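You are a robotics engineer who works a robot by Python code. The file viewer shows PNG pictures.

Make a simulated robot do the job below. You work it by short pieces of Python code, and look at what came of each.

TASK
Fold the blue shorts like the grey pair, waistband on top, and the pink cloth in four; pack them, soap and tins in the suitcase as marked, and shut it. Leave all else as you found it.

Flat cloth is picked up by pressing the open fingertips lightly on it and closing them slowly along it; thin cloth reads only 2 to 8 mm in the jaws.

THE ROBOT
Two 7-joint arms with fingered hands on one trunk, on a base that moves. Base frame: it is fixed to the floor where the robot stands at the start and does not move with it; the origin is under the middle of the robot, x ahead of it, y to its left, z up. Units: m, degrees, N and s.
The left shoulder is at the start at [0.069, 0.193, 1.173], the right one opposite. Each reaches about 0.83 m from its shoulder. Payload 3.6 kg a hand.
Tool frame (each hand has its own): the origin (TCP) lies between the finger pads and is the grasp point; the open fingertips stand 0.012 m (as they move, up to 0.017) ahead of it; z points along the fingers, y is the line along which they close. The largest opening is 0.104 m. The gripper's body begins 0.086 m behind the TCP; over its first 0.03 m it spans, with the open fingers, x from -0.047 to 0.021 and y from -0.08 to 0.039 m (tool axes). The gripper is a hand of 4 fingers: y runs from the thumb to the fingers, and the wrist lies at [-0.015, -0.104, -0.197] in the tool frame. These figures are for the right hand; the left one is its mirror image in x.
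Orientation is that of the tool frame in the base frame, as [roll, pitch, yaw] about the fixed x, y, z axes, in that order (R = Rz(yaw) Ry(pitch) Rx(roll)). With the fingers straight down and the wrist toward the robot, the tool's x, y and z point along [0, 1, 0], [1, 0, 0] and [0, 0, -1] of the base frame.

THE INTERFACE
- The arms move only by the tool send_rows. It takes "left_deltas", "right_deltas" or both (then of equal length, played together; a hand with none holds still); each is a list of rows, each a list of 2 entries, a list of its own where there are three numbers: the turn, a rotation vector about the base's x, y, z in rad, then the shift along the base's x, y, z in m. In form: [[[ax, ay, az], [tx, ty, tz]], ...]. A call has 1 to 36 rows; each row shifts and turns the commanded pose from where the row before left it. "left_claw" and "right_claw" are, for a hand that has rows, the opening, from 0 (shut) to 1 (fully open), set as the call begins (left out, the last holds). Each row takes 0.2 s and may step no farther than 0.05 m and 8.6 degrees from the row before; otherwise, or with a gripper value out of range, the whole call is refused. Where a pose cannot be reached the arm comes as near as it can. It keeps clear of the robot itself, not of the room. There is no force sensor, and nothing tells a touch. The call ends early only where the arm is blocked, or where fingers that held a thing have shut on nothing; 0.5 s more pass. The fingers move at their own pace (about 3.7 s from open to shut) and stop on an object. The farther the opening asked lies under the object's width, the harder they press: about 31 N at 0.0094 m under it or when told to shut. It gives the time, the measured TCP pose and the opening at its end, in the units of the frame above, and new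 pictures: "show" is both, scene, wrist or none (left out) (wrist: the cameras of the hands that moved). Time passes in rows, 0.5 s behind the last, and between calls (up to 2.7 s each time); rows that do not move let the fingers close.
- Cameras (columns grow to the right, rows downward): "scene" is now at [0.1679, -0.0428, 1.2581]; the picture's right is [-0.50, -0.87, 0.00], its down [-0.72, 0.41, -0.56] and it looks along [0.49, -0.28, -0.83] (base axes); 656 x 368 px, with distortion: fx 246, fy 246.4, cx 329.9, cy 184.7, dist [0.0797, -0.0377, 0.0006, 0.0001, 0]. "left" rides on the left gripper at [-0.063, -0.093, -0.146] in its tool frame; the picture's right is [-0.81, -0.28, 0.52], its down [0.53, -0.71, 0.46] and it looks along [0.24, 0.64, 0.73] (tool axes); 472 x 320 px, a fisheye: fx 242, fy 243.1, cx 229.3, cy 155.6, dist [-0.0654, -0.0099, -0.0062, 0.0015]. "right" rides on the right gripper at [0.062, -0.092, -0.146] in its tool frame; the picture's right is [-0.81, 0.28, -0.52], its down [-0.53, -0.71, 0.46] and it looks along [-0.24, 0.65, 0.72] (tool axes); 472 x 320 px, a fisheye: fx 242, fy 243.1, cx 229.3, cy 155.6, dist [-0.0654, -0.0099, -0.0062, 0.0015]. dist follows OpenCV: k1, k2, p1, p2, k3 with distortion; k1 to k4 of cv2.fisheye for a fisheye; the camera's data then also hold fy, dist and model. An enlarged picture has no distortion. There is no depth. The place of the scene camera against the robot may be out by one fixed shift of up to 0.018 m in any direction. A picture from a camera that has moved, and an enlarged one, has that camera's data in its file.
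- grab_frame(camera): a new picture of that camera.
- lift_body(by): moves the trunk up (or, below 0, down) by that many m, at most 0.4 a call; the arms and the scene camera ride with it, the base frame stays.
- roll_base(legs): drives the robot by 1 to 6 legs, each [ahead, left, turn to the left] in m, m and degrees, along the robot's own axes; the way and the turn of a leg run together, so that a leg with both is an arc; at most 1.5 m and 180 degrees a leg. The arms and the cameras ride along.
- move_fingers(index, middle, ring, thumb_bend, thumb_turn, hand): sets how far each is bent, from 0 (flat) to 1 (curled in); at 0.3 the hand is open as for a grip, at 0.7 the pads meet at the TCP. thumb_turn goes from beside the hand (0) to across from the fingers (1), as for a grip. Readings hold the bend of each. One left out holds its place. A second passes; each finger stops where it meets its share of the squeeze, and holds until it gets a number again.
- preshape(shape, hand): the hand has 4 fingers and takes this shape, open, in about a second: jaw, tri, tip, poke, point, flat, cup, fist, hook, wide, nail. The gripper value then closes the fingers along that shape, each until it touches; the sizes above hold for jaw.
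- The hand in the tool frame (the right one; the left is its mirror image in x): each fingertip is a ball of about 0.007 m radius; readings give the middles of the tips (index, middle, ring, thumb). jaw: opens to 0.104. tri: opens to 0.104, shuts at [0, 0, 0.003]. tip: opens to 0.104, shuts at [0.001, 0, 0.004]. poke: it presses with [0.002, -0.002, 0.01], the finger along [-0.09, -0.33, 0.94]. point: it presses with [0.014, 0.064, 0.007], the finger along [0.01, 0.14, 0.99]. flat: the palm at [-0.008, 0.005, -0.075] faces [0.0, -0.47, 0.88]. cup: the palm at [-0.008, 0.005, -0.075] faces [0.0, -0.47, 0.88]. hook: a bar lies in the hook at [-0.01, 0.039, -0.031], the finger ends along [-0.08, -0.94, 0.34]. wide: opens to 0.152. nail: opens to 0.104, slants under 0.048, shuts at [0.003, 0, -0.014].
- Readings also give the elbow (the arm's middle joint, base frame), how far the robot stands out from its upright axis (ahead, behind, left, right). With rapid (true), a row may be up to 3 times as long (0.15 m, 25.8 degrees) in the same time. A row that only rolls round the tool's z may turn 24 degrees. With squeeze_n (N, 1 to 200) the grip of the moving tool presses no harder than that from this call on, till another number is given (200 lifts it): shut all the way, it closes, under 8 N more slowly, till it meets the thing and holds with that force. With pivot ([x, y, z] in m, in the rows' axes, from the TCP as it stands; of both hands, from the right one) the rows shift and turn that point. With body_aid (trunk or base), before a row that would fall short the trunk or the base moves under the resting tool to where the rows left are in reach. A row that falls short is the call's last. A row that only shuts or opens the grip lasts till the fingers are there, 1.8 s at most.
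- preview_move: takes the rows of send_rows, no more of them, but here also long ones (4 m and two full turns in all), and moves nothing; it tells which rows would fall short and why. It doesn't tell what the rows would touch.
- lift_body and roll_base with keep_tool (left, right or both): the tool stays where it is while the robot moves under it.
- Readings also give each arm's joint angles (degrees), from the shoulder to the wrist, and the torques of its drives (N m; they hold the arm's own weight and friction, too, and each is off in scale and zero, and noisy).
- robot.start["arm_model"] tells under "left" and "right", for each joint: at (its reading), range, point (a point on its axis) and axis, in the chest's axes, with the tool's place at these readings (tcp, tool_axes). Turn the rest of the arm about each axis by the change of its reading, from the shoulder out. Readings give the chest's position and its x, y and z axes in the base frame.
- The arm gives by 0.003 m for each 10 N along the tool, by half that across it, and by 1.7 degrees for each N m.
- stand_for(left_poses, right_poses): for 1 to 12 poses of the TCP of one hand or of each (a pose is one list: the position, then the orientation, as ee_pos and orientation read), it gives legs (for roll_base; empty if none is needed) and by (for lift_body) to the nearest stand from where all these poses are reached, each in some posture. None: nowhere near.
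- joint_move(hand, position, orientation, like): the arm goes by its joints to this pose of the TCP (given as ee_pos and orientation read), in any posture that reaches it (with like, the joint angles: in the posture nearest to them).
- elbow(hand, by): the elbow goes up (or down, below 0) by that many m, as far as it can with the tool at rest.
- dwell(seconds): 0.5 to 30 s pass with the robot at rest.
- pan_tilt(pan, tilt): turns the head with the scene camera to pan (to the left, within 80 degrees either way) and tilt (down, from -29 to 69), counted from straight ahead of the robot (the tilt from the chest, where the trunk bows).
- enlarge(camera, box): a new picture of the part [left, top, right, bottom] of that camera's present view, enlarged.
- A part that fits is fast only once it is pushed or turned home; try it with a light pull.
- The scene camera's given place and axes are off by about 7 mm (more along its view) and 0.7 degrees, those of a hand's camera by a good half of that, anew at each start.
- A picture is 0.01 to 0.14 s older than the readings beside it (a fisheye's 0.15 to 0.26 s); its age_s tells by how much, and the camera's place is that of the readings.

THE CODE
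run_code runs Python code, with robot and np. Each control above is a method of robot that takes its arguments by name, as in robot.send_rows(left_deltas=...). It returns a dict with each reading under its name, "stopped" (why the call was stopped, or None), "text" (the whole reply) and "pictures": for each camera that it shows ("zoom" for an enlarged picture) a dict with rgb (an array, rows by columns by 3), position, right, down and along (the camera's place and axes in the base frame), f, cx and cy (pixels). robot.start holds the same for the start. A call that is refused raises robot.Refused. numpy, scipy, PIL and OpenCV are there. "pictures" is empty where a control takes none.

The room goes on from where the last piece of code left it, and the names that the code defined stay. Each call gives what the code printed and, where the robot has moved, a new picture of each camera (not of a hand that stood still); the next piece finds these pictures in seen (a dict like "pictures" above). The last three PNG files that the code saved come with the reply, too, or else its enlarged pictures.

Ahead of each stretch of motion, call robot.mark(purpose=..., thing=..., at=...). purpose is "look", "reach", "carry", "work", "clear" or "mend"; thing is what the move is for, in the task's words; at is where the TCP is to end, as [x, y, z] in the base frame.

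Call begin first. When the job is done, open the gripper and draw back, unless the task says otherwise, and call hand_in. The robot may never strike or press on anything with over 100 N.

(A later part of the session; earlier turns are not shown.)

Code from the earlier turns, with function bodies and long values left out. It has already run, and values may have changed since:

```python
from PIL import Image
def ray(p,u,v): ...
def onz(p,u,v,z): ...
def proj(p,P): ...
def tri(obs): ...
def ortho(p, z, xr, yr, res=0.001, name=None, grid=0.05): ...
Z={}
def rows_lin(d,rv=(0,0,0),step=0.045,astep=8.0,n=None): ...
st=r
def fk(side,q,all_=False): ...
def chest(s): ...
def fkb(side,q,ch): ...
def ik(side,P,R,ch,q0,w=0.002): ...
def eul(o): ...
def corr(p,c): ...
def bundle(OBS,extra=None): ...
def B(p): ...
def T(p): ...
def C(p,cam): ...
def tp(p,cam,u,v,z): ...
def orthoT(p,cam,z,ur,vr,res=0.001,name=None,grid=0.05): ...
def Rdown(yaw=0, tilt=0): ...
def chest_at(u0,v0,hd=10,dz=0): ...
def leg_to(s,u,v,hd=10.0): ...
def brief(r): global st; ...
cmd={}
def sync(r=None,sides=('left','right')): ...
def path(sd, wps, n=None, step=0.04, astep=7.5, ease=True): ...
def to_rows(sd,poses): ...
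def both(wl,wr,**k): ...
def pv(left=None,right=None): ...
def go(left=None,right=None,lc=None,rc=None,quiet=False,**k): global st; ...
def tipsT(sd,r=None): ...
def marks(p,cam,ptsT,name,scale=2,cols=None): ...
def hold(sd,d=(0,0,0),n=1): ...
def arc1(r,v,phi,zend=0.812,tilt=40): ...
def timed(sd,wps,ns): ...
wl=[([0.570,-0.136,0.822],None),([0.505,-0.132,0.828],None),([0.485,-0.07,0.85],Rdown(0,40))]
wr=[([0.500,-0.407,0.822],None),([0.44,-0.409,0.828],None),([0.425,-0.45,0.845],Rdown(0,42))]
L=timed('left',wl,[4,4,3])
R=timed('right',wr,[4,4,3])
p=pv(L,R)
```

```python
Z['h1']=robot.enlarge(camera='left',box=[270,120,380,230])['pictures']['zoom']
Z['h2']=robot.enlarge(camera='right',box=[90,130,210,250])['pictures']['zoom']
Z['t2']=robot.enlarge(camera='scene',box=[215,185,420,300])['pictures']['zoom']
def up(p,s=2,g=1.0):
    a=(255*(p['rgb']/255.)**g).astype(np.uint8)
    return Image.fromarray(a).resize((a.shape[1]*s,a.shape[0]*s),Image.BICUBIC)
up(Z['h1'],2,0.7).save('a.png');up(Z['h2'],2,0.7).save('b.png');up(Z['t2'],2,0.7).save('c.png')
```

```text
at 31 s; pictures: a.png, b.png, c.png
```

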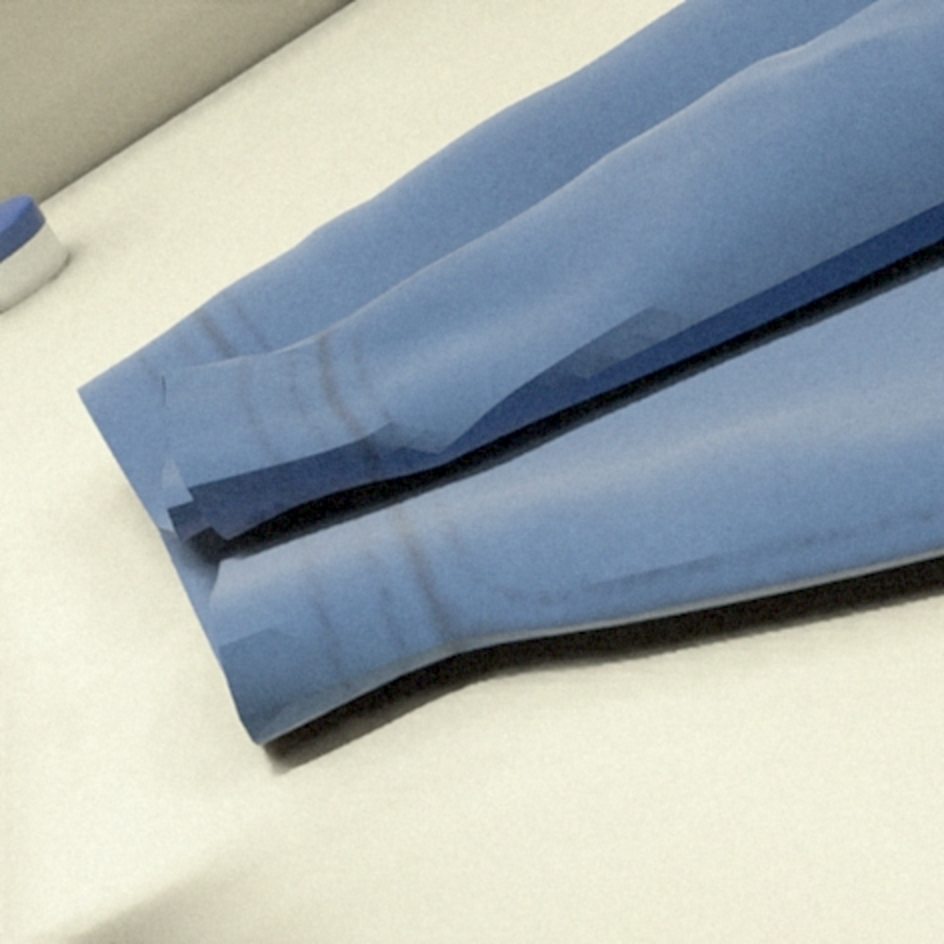

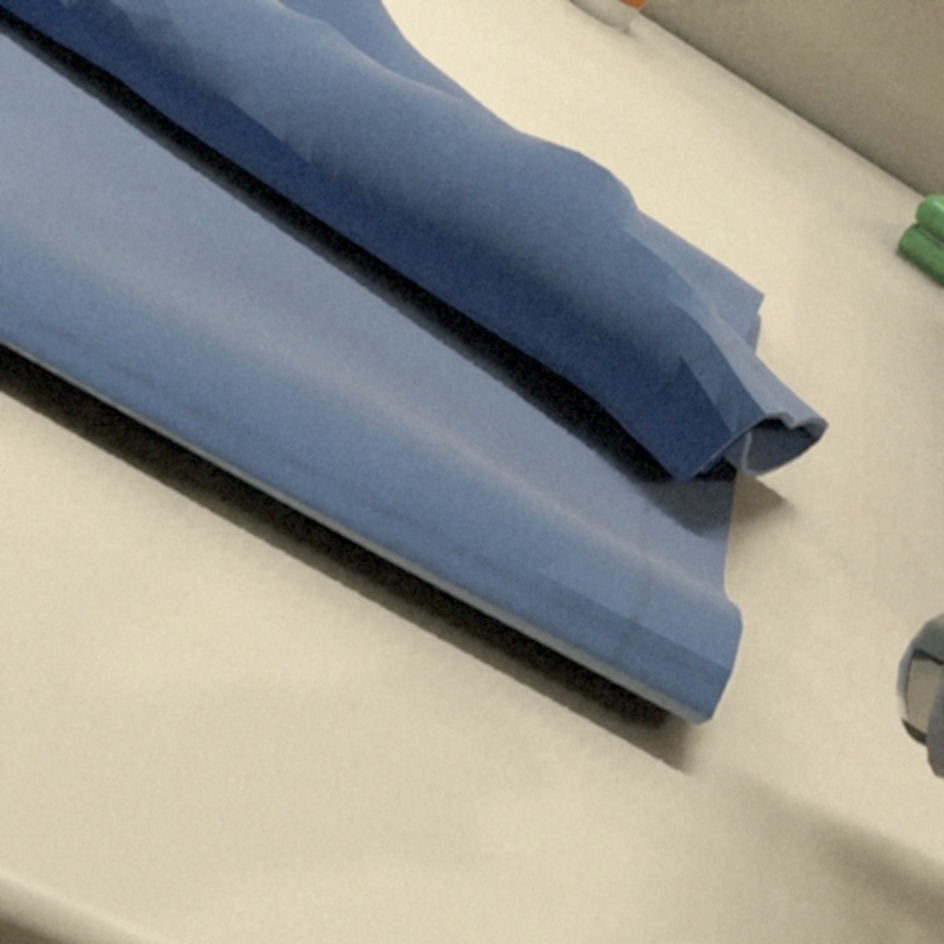

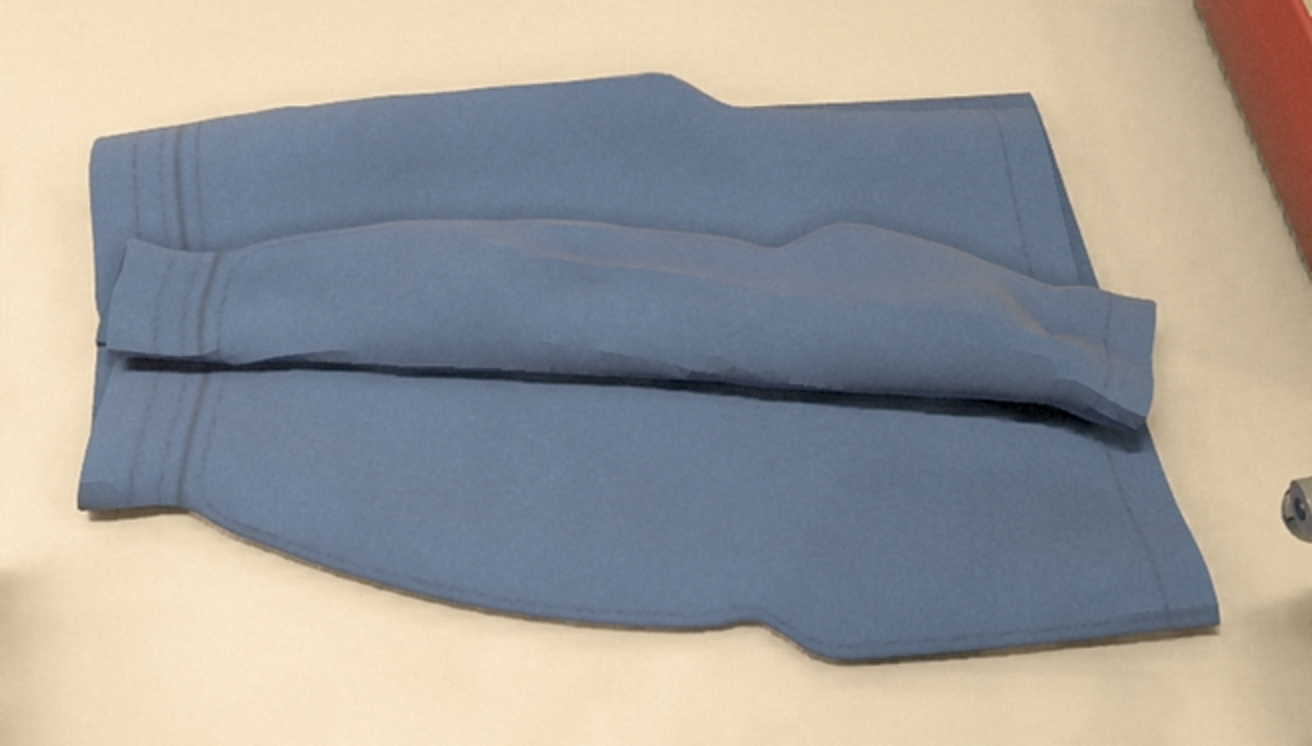

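```python
def at_tip(F,R,off):  # TCP (table axes) that puts tool point off at F (table axes)
    return np.array(F,float)-T(R@np.array(off,float))
RL=Rdown(-10,-18);RR=Rdown(-3,-18)
oL=[0.002,0.038,0.004];oR=[-0.002,0.038,0.004]
wl=[([0.535,-0.12,0.865],Rdown(-5,10)),(at_tip([0.612,-0.165,0.835],RL,oL),RL),(at_tip([0.617,-0.165,0.800],RL,oL),RL)]
wr=[([0.50,-0.39,0.865],Rdown(0,10)),(at_tip([0.587,-0.365,0.835],RR,oR),RR),(at_tip([0.592,-0.365,0.800],RR,oR),RR)]
L=timed('left',wl,[5,5,3]);R=timed('right',wr,[5,5,3])
sv=dict(cmd)
cmd['left']=L[-1];cmd['right']=R[-1]
L2=timed('left',[(at_tip([0.562,-0.160,0.801],RL,oL),RL),(at_tip([0.515,-0.156,0.809],RL,oL),RL)],[4,4])
R2=timed('right',[(at_tip([0.52,-0.360,0.801],RR,oR),RR),(at_tip([0.465,-0.356,0.809],RR,oR),RR)],[4,4])
cmd.update(sv)
p=pv(L+L2,R+R2)
```

```text
left hand would fall short: row 1, 2, 3, 4, 5, 6, 7, 18, 19, 20, 21 (row 1: joint 4 at its end (1 is at the shoulder); short by 0.006 m and 2.0 degrees; another posture of the arm reaches the last pose; with body_aid the robot looks for a place from which the rows are in reach)
right hand would fall short: row 1, 2, 3, 4, 5, 6, 7, 8, 9, 10 (row 1: joint 4 at its end (1 is at the shoulder); short by 0.015 m and 4.0 degrees; another posture of the arm reaches the last pose; with body_aid the robot looks for a place from which the rows are in reach)
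left fingertips at the last pose, as now bent (base frame): [[0.521, -0.071, 0.814], [0.521, -0.054, 0.814], [0.524, -0.038, 0.817], [0.475, -0.065, 0.83]]
right fingertips at the last pose, as now bent (base frame): [[0.506, -0.263, 0.814], [0.509, -0.28, 0.813], [0.512, -0.297, 0.817], [0.461, -0.275, 0.83]]
at 31 s; pictures: scene
```

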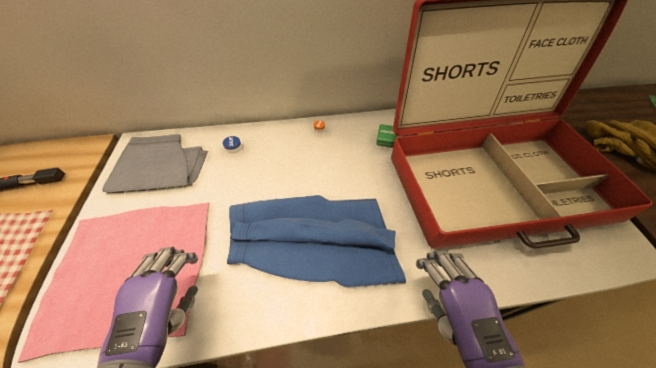

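```python
robot.mark(purpose='mend',thing='blue shorts: stroke the cuff open',at=list(B([0.55,-0.365,0.81])))
r=robot.lift_body(by=0.10);brief(r);print(r['chest position'],r['chest axes'],r['trunk travel left (down, up)'])
sync()
wl=[([0.535,-0.12,0.895],Rdown(-5,10)),(at_tip([0.612,-0.165,0.835],RL,oL),RL),(at_tip([0.617,-0.165,0.800],RL,oL),RL)]
wr=[([0.50,-0.40,0.895],Rdown(0,10)),(at_tip([0.587,-0.365,0.835],RR,oR),RR),(at_tip([0.592,-0.365,0.800],RR,oR),RR)]
L=timed('left',wl,[5,5,3]);R=timed('right',wr,[5,5,3])
p=pv(L+L2,R+R2)
```

```text
t 33.0 stopped None
left T [ 0.4853 -0.0692  0.9495] ori [139.9, -0.2, 99.9] open 0.0352 q [-24.1, 15.6, -2.7, 136.1, -23.7, -23.3, 35.0] elbowT [-0.0039  0.0068  1.03  ]
right T [ 0.4246 -0.4499  0.944 ] ori [138.0, 0.1, 100.2] open 0.0359 q [-22.0, 50.7, -34.0, 138.2, -72.4, -54.3, 94.6] elbowT [ 0.0537 -0.6918  1.1   ]
base [ 0.1289 -0.2721] 9.9 out [0.39, 0.26, 0.34, 0.5]
[0.1827, -0.2406, 1.289] [[0.956, 0.1665, -0.2416], [-0.1716, 0.9852, 0.0], [0.238, 0.0414, 0.9704]] [-0.506, 0.03]
every row is in reach
left fingertips at the last pose, as now bent (base frame): [[0.521, -0.072, 0.814], [0.521, -0.055, 0.814], [0.523, -0.039, 0.817], [0.475, -0.066, 0.83]]
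right fingertips at the last pose, as now bent (base frame): [[0.506, -0.263, 0.814], [0.509, -0.28, 0.814], [0.512, -0.297, 0.818], [0.461, -0.275, 0.83]]
at 33 s; pictures: scene, right, left
```

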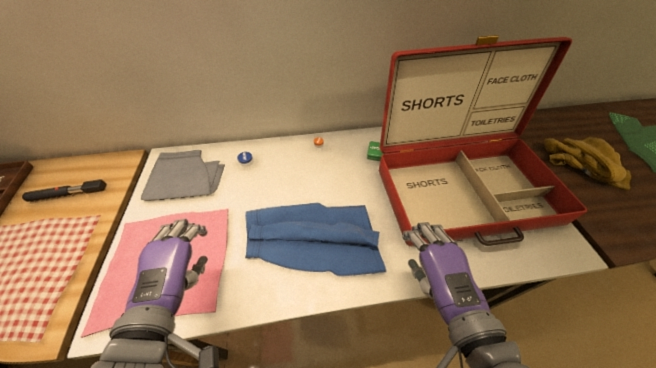

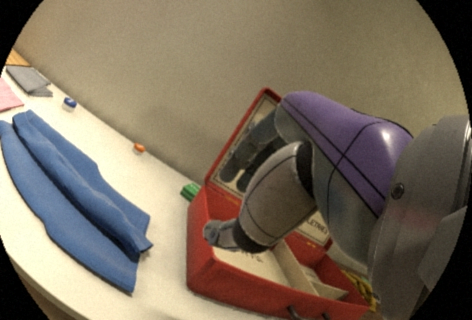

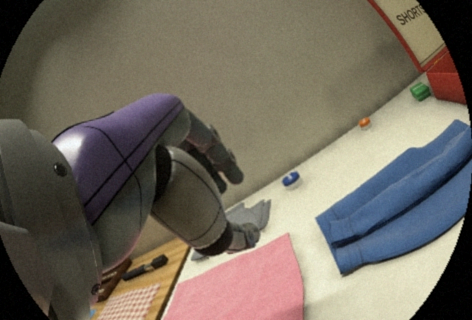

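```python
r=go(L,R,lc=0.6,rc=0.6,show='both')
print(tipsT('left'),tipsT('right'))
Z['h1']=robot.enlarge(camera='left',box=[170,100,320,250])['pictures']['zoom']
Z['h2']=robot.enlarge(camera='right',box=[150,100,300,250])['pictures']['zoom']
up(Z['h1'],1,0.7).save('a.png');up(Z['h2'],1,0.7).save('b.png')
```

```text
left T [ 0.5824 -0.1616  0.816 ] err mm [ 0.1 -0.7  0.5] deg [0.  0.2 0. ] open 0.0614 bend [0.46, 0.46, 0.47, 0.47, 1.0]
   q [33.2, 11.9, -25.5, 89.7, 14.0, -83.9, 15.3] tau [13.55, -0.15, 1.7, 8.4, -0.04, 0.53, 0.06] elbow [ 0.285  -0.0249  1.003 ] tips [[-0.0058, 0.038, 0.0038], [0.0113, 0.0383, 0.0038], [0.0281, 0.0377, 0.0001], [0.0004, -0.0393, 0.0028]]
right T [ 0.5579 -0.3614  0.8165] err mm [ 0.7 -0.2  1. ] deg [-0.2  0.1 -0. ] open 0.0611 bend [0.46, 0.46, 0.46, 0.47, 0.99]
   q [35.1, 18.7, -38.9, 95.3, 15.2, -86.0, 41.3] tau [11.35, -0.8, 2.61, 6.1, -0.08, 0.53, 0.22] elbow [ 0.2869 -0.5441  1.012 ] tips [[0.0062, 0.0382, 0.0037], [-0.0108, 0.0378, 0.0041], [-0.0281, 0.0378, -0.0002], [-0.0004, -0.0396, 0.0022]]
t 36.1
[[ 0.6158 -0.1734  0.8005]
 [ 0.619  -0.1566  0.8004]
 [ 0.6225 -0.1401  0.8041]
 [ 0.5448 -0.1546  0.8256]] [[ 0.5934 -0.3571  0.8011]
 [ 0.592  -0.374   0.8009]
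 [ 0.5924 -0.3914  0.805 ]
 [ 0.5196 -0.3597  0.8267]]
at 36 s; pictures: scene, right, left, a.png, b.png
```

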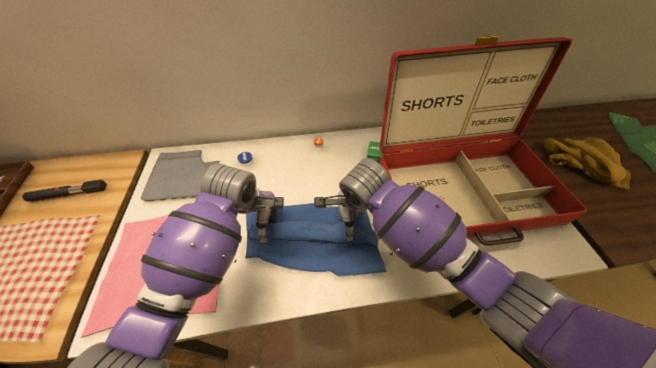

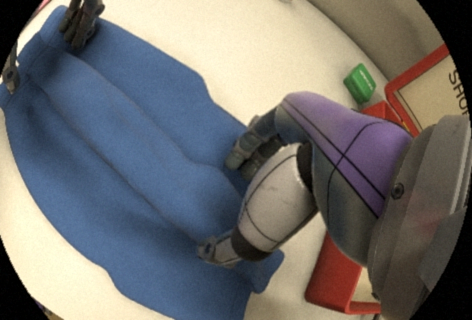

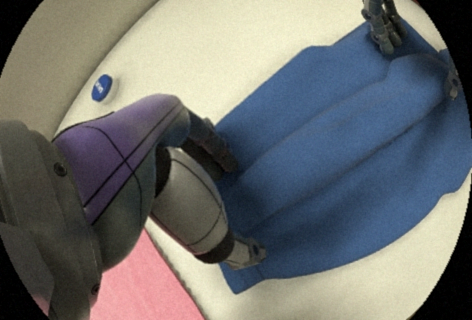

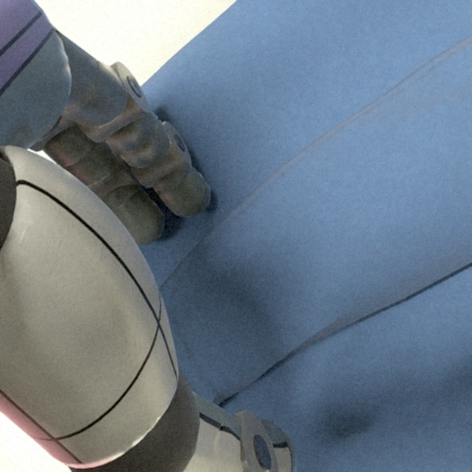

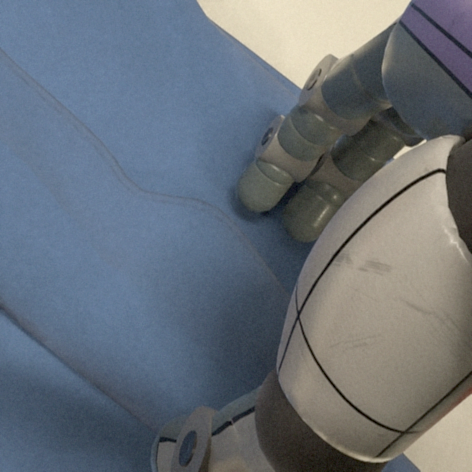

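```python
L2=timed('left',[(at_tip([0.562,-0.160,0.800],RL,oL),RL),(at_tip([0.520,-0.156,0.808],RL,oL),RL)],[4,4])
R2=timed('right',[(at_tip([0.52,-0.360,0.800],RR,oR),RR),(at_tip([0.465,-0.356,0.808],RR,oR),RR)],[4,4])
r=go(L2,R2,show='both',quiet=True)
Z['t']=robot.enlarge(camera='scene',box=[220,180,410,300])['pictures']['zoom']
orthoT(Z['t'],'scene',0.795,(0.38,0.72),(-0.55,0.0),res=0.0005,name='a.png');
```

```text
left T [ 0.4857 -0.1523  0.8244] err mm [ 0.5 -0.4  0.9] deg [0.  0.1 0. ] open 0.0618 bend [0.46, 0.46, 0.47, 0.47, 1.0]
right T [ 0.4305 -0.3527  0.8244] err mm [ 0.2 -0.5  0.9] deg [-0.2  0.  -0.1] open 0.0611 bend [0.46, 0.46, 0.46, 0.47, 0.99]
t 38.2
at 38 s; pictures: scene, right, left, a.png
```

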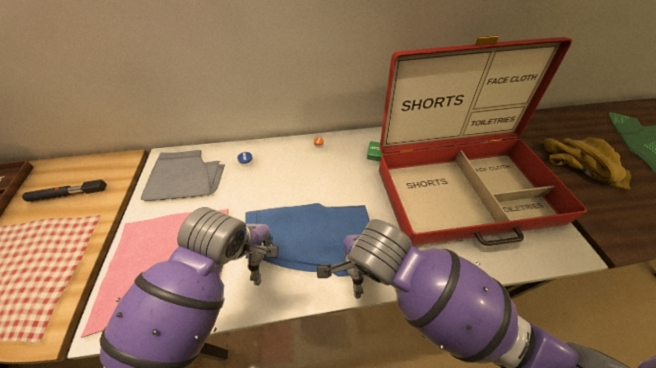

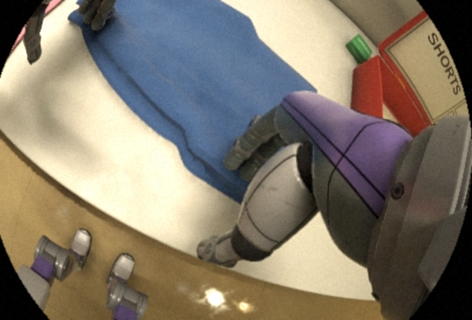

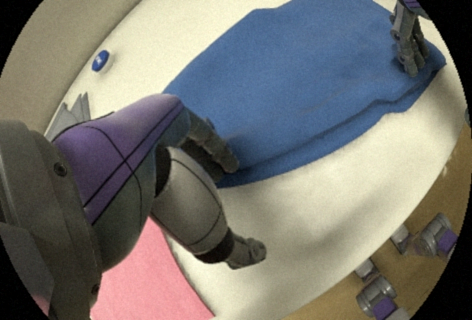

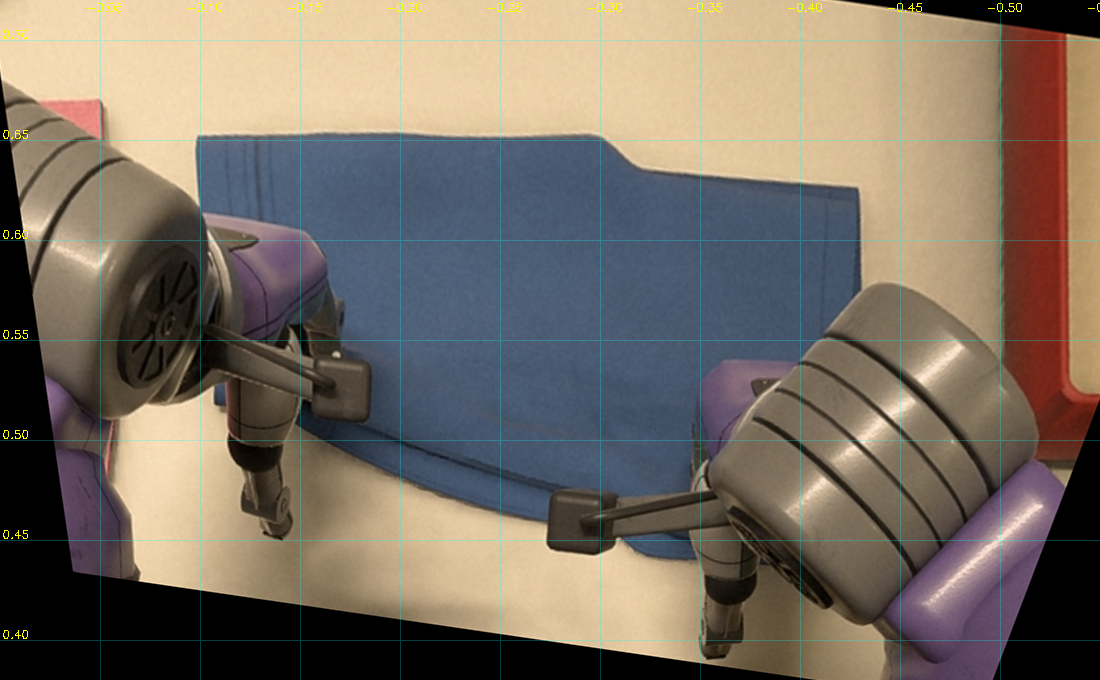

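```python
Rw=Rdown(90,-5)
wl=[([0.495,-0.13,0.86],Rdown(-8,-14)),([0.56,0.07,0.91],Rdown(0,0))]
wr=[([0.45,-0.35,0.865],Rdown(12,-16)),([0.54,-0.22,0.87],Rdown(60,-9)),([0.578,-0.122,0.825],Rw)]
L=timed('left',wl,[3,11]);R=timed('right',wr,[3,6,5])
sv=dict(cmd);cmd['right']=R[-1]
R2=timed('right',[([0.578,-0.137,0.795],Rw),([0.578,-0.18,0.875],Rdown(90,2)),([0.578,-0.27,0.912],Rdown(90,10)),([0.578,-0.35,0.87],Rdown(90,16)),([0.578,-0.40,0.815],Rdown(90,18))],[2,4,4,4,4])
cmd.update(sv)
pv(L+[L[-1]]*len(R2),R+R2);
q=st['right_joint angles']
for P_,R__ in (R+R2)[::3]:
    q,e,a,pts=ik('right',P_,R__,chest(st),q);print(np.round(q),round(e,4),T(pts[3]),T(pts[5]))
```

```text
every row is in reach
left fingertips at the last pose, as now bent (base frame): [[0.578, 0.167, 0.906], [0.575, 0.184, 0.906], [0.572, 0.2, 0.91], [0.501, 0.159, 0.908]]
right fingertips at the last pose, as now bent (base frame): [[0.627, -0.258, 0.824], [0.644, -0.255, 0.824], [0.661, -0.253, 0.828], [0.646, -0.33, 0.801]]
[ 20.  27. -43. 123.  10. -94.  47.] 0.0 [ 0.211  -0.5839  1.0013] [ 0.3948 -0.3685  1.0614]
[ 28.  29. -44. 122.  20. -90.  33.] 0.0 [ 0.2441 -0.5945  1.0145] [ 0.4198 -0.3751  1.0839]
[ 39.  21. -50. 108.  30. -82.  11.] 0.0 [ 0.3031 -0.5507  1.022 ] [ 0.478  -0.3283  1.0832]
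[ 49.  10. -53.  89.  41. -74. -13.] 0.0 [ 0.3498 -0.4953  1.0397] [ 0.5334 -0.2747  1.0776]
[ 55.  -2. -54.  64.  51. -67. -40.] 0.0 [ 0.3748 -0.4299  1.0612] [ 0.5797 -0.2261  1.045 ]
[ 56.  -6. -54.  48.  56. -61. -56.] 0.0 [ 0.3762 -0.4035  1.0679] [ 0.5931 -0.2239  1.0006]
[ 54.   4. -50.  69.  60. -69. -51.] 0.0 [ 0.3727 -0.4598  1.057 ] [ 0.5931 -0.2721  1.0522]
[ 51.  14. -44.  82.  68. -73. -52.] 0.0 [ 0.3613 -0.5167  1.0532] [ 0.5931 -0.3462  1.085 ]
[ 47.  23. -36.  85.  78. -75. -61.] 0.0 [ 0.3375 -0.5659  1.0505] [ 0.5931 -0.4333  1.0801]
[ 42.  26. -30.  77.  86. -76. -76.] 0.0 [ 0.3157 -0.5865  1.0449] [ 0.5931 -0.5048  1.0308]
[ 42.  27. -28.  66.  90. -77. -89.] 0.0 [ 0.3121 -0.5891  1.0439] [ 0.593  -0.5491  0.9866]
at 38 s; pictures: scene
```

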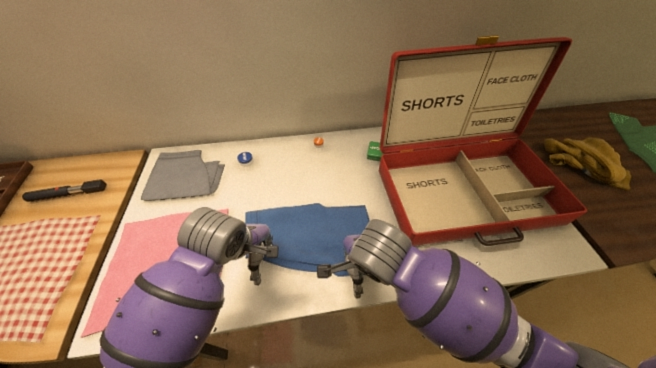

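```python
robot.mark(purpose='reach',thing='blue shorts, waistband',at=list(B([0.578,-0.122,0.797])))
r=go(L,R,lc=0.4,rc=0.36,show='both')
print(tipsT('right'))
Z['h2']=robot.enlarge(camera='right',box=[120,90,320,290])['pictures']['zoom']
Z['h1']=robot.enlarge(camera='left',box=[330,60,440,180])['pictures']['zoom']
t=tipsT('right');g=t.copy();g[:,2]=0.788
marks(Z['h2'],'right',list(t)+list(g),'a.png',cols=[(255,0,0)]*4+[(0,255,0)]*4)
up(Z['h1'],2,0.8).save('b.png')
orthoT(seen['right'],'right',0.792,(0.38,0.72),(-0.35,0.0),res=0.0005,name='c.png');
```

```text
left T [0.5608 0.0696 0.9103] err mm [ 0.8 -0.4  0.3] deg [-0.2  0.1  0.3] open 0.0422 bend [0.54, 0.54, 0.54, 0.54, 1.0]
   q [11.8, 36.1, 6.2, 112.4, 33.1, -72.9, 9.1] tau [9.66, 6.02, 3.34, 7.37, -0.03, 0.6, 0.1] elbow [0.1778 0.1098 1.033 ] tips [[-0.0058, 0.0281, 0.0034], [0.011, 0.0276, 0.0034], [0.0263, 0.0301, -0.0003], [-0.0005, -0.0283, 0.0026]]
right T [ 0.579  -0.1223  0.8261] err mm [ 1.  -0.3  1.1] deg [ 0.  -0.1  0.1] open 0.0363 bend [0.56, 0.56, 0.55, 0.56, 1.0]
   q [61.0, -4.8, -62.2, 52.4, 62.1, -61.0, -48.6] tau [14.75, -5.09, 3.57, 5.63, 0.48, 0.49, 0.23] elbow [ 0.3927 -0.4104  1.084 ] tips [[0.0047, 0.0253, 0.003], [-0.0108, 0.0258, 0.0038], [-0.0279, 0.027, 0.0005], [0.0, -0.026, 0.0021]]
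t 41.6
[[ 0.5742 -0.0974  0.8209]
 [ 0.5897 -0.0969  0.8201]
 [ 0.6068 -0.0954  0.8233]
 [ 0.579  -0.1484  0.8263]]
at 42 s; pictures: scene, right, left, a.png, b.png, c.png
```

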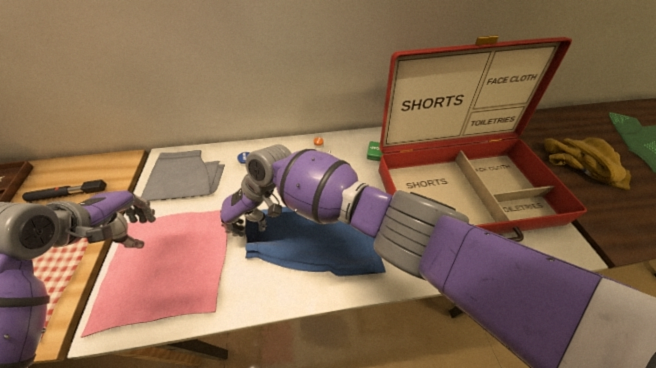

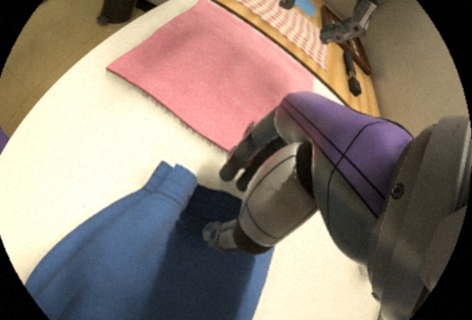

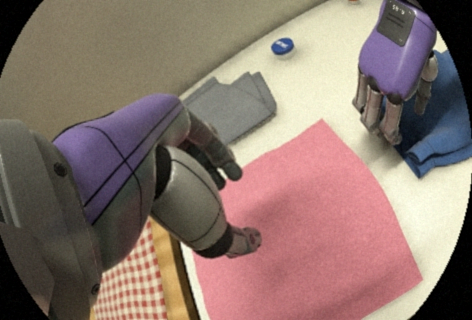

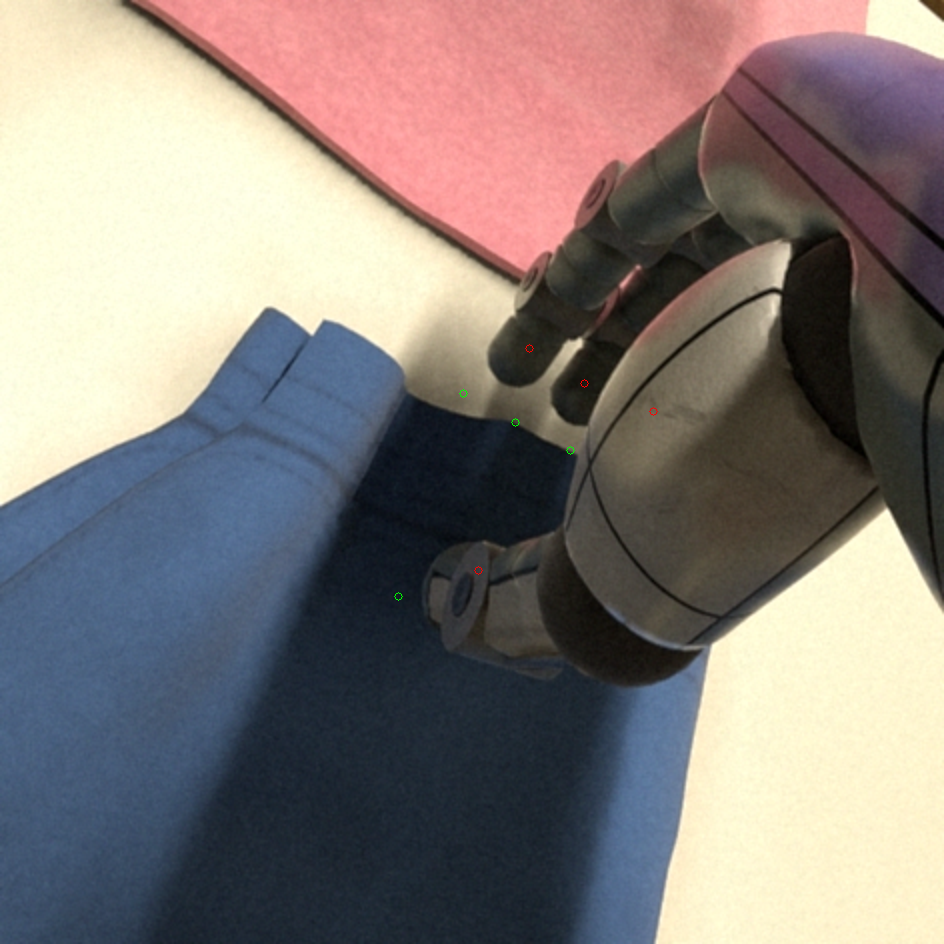

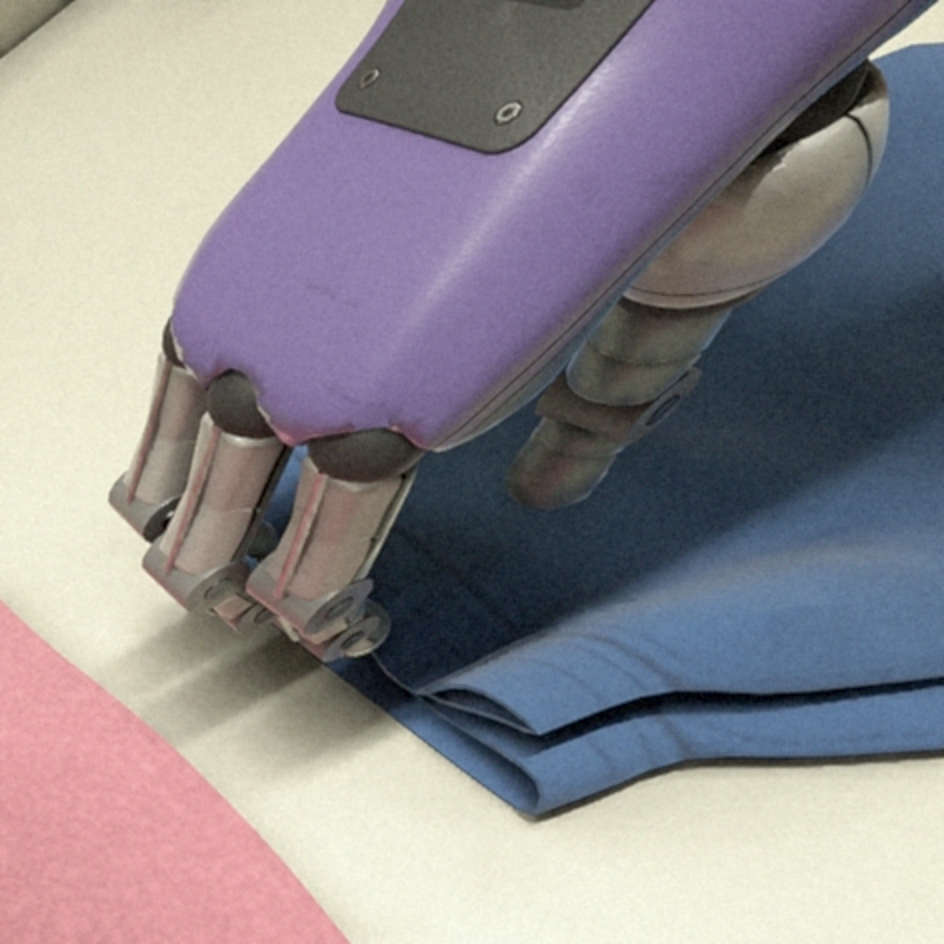

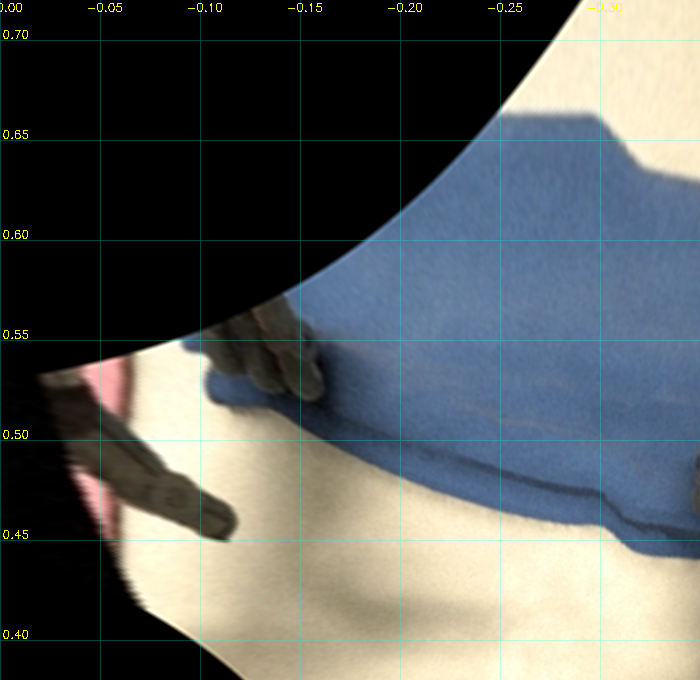

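```python
r=go(right=timed('right',[([0.577,-0.118,0.803],Rw),([0.577,-0.118,0.7945],Rw)],[2,2]))
print(tipsT('right'))
Z['h1']=robot.enlarge(camera='left',box=[345,85,440,180])['pictures']['zoom']
Z['h2']=robot.enlarge(camera='right',box=[150,130,290,270])['pictures']['zoom']
up(Z['h1'],1,0.7).save('a.png');up(Z['h2'],1,0.7).save('b.png')
```

```text
right T [ 0.5783 -0.1182  0.7955] err mm [ 1.3 -0.2  1. ] deg [-0.1 -0.2 -0. ] open 0.0363 bend [0.56, 0.56, 0.55, 0.55, 1.0]
   q [63.6, -6.7, -71.3, 43.6, 71.5, -53.1, -52.4] tau [15.35, -5.61, 3.23, 4.59, 0.55, 0.41, 0.2] elbow [ 0.3969 -0.398   1.093 ] tips [[0.0047, 0.0253, 0.003], [-0.0108, 0.0258, 0.0038], [-0.0279, 0.027, 0.0005], [0.0, -0.026, 0.0021]]
t 42.7
[[ 0.5736 -0.0933  0.7902]
 [ 0.5891 -0.0928  0.7895]
 [ 0.6062 -0.0914  0.7927]
 [ 0.5783 -0.1443  0.7957]]
at 43 s; pictures: scene, right, a.png, b.png
```

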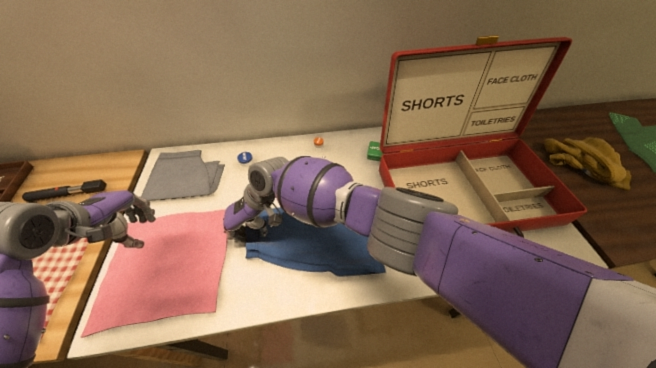

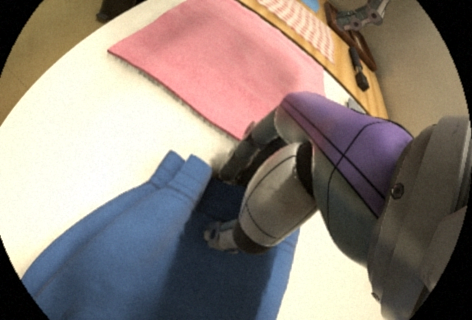

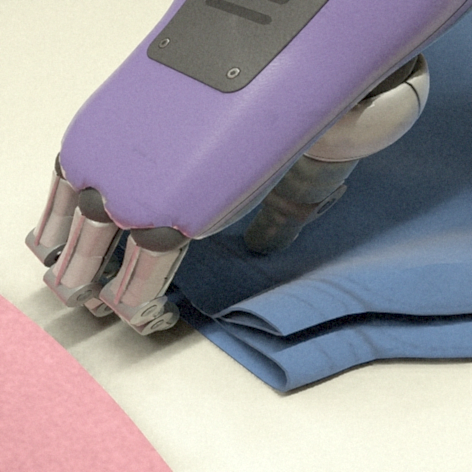

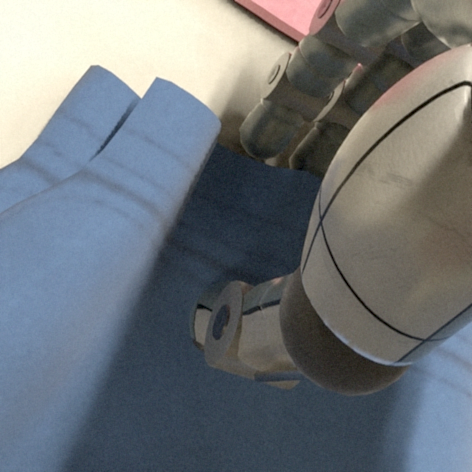

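```python
r=go(right=hold('right',(0,0,-0.0025)))
print(tipsT('right'))
```

```text
right T [ 0.5782 -0.1178  0.7945] err mm [1.2 0.2 2.5] deg [ 0.1 -0.2  0. ] open 0.0366 bend [0.56, 0.56, 0.55, 0.55, 1.0]
   q [63.5, -7.0, -71.1, 42.9, 71.8, -53.0, -53.0] tau [13.92, -4.52, 2.58, 4.17, 0.31, 0.36, 0.09] elbow [ 0.3973 -0.396   1.093 ] tips [[0.0047, 0.0253, 0.003], [-0.0108, 0.0258, 0.0038], [-0.0279, 0.027, 0.0005], [0.0, -0.026, 0.0021]]
t 43.3
[[ 0.5735 -0.0928  0.7893]
 [ 0.5891 -0.0924  0.7885]
 [ 0.6061 -0.0909  0.7918]
 [ 0.5782 -0.1439  0.7946]]
at 43 s; pictures: scene
```

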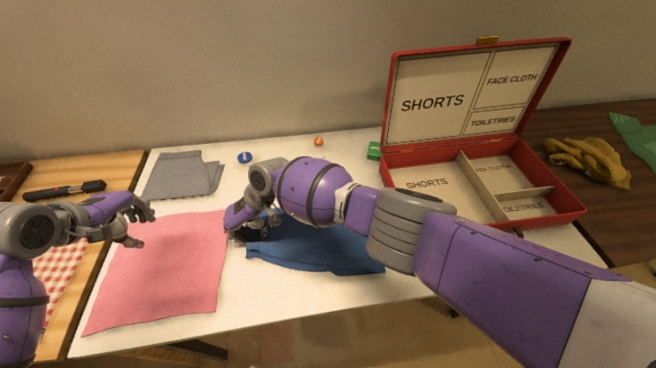

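```python
robot.mark(purpose='work',thing='blue shorts: pinch the waistband',at=list(B([0.577,-0.133,0.793])))
R=hold('right',(0,-0.015,0.0003),6);R+=[R[-1]]*2
r=go(right=R,rc=0)
Z['h1']=robot.enlarge(camera='left',box=[345,85,440,180])['pictures']['zoom']
Z['h2']=robot.enlarge(camera='right',box=[150,130,290,270])['pictures']['zoom']
up(Z['h1'],2,0.7).save('a.png');up(Z['h2'],2,0.7).save('b.png')
```

```text
right T [ 0.5779 -0.1336  0.7942] err mm [ 0.9 -0.6  1.9] deg [-0.1 -0.1 -0.1] open 0.0052 bend [0.7, 0.71, 0.71, 0.63, 1.0]
   q [68.6, -2.4, -84.8, 47.4, 83.9, -47.6, -49.9] tau [14.48, -3.82, 3.47, 3.34, 0.46, 0.28, 0.14] elbow [ 0.4124 -0.4199  1.106 ] tips [[0.0064, 0.0054, 0.0036], [-0.0108, 0.0038, 0.0035], [-0.0283, 0.0005, 0.0005], [0.0012, -0.0115, 0.0015]]
t 45.4
at 45 s; pictures: scene, right, a.png, b.png
```

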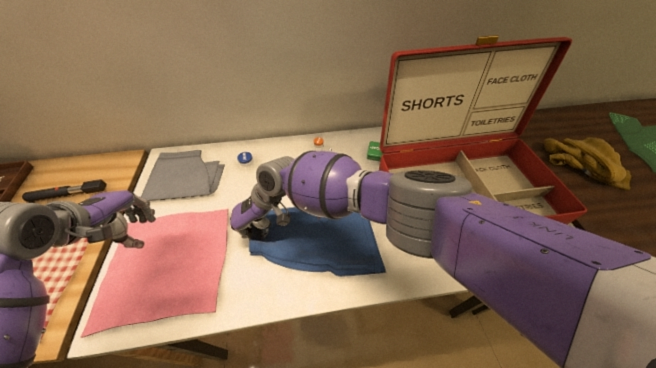

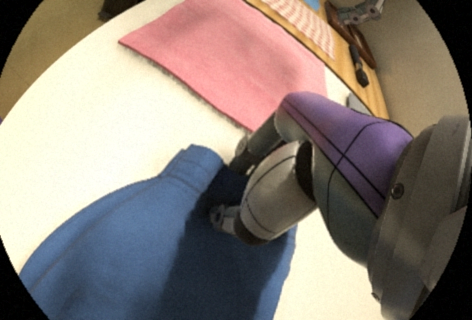

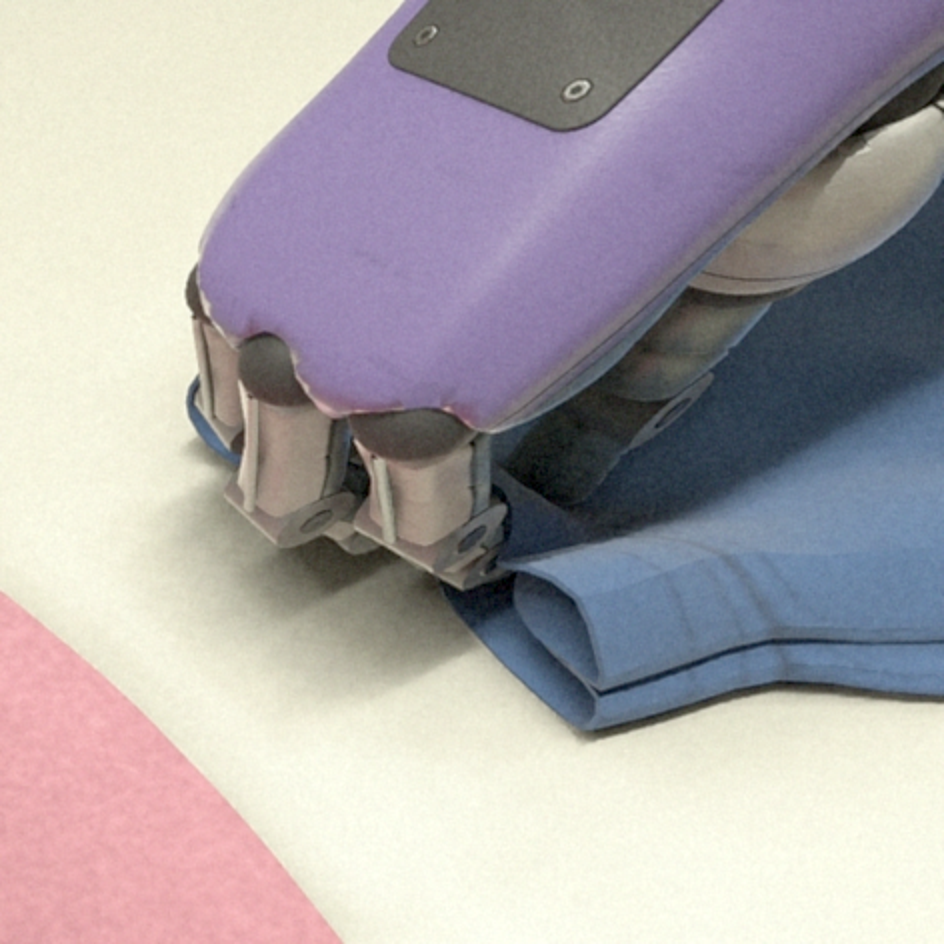

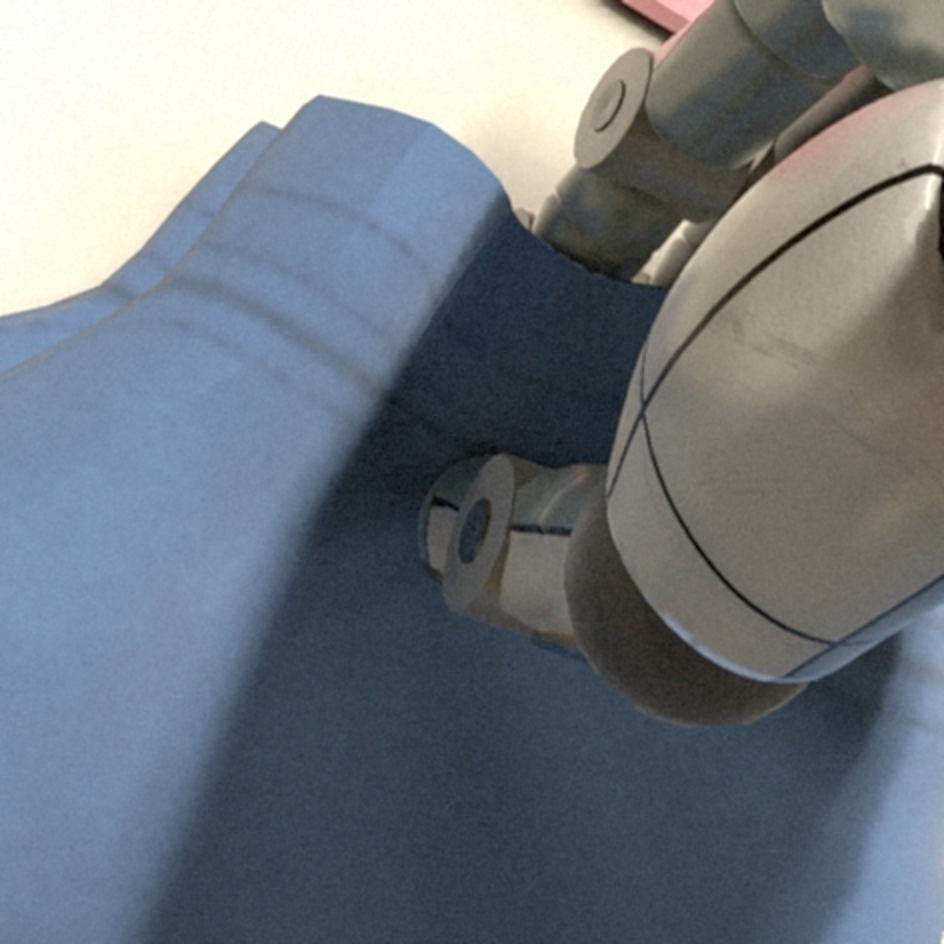

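```python
robot.mark(purpose='work',thing='blue shorts: fold the waistband onto the hems',at=list(B([0.577,-0.40,0.815])))
R=timed('right',[([0.577,-0.138,0.815],Rdown(90,-3)),([0.577,-0.165,0.862],Rdown(90,1)),([0.577,-0.20,0.89],Rdown(90,5))],[2,3,3])
r=go(right=R)
Z['h1']=robot.enlarge(camera='left',box=[350,50,472,190])['pictures']['zoom']
Z['t']=robot.enlarge(camera='scene',box=[220,180,410,300])['pictures']['zoom']
up(Z['h1'],2,0.7).save('a.png');up(Z['t'],1,0.7).save('b.png')
```

```text
right T [ 0.5774 -0.2008  0.8913] err mm [ 0.4 -0.8  1.3] deg [-0.2 -0.1 -0. ] open 0.0 bend [0.67, 0.71, 0.71, 0.66, 1.0]
   q [71.5, 20.7, -78.7, 79.0, 88.8, -50.1, -45.1] tau [16.63, -1.78, 6.16, 3.59, 0.69, 0.47, 0.15] elbow [ 0.4146 -0.5453  1.127 ] tips [[0.0062, 0.0047, 0.0052], [-0.0109, 0.0017, 0.0059], [-0.0283, 0.0005, 0.0005], [0.001, -0.0104, 0.0019]]
t 47.5
at 48 s; pictures: scene, right, a.png, b.png
```

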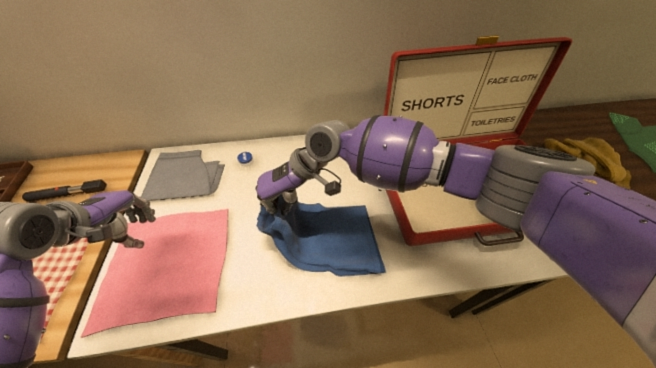

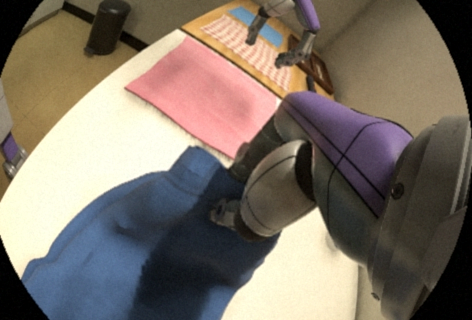

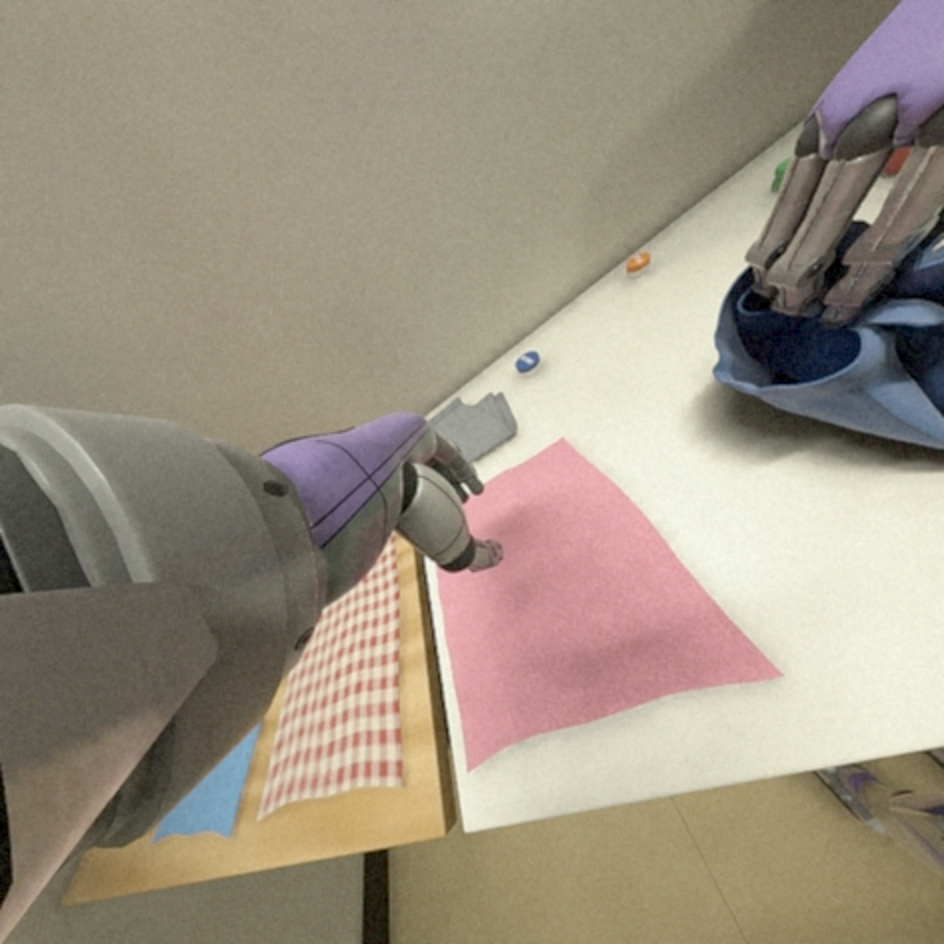

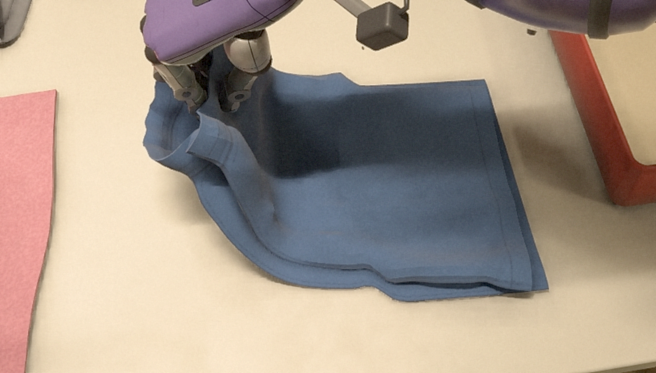

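```python
Z['t']=robot.enlarge(camera='scene',box=[245,185,335,265])['pictures']['zoom']
Z['h1']=robot.enlarge(camera='left',box=[385,50,440,140])['pictures']['zoom']
up(Z['t'],2,0.6).save('a.png');up(Z['h1'],2,0.7).save('b.png')
```

```text
at 48 s; pictures: a.png, b.png
```

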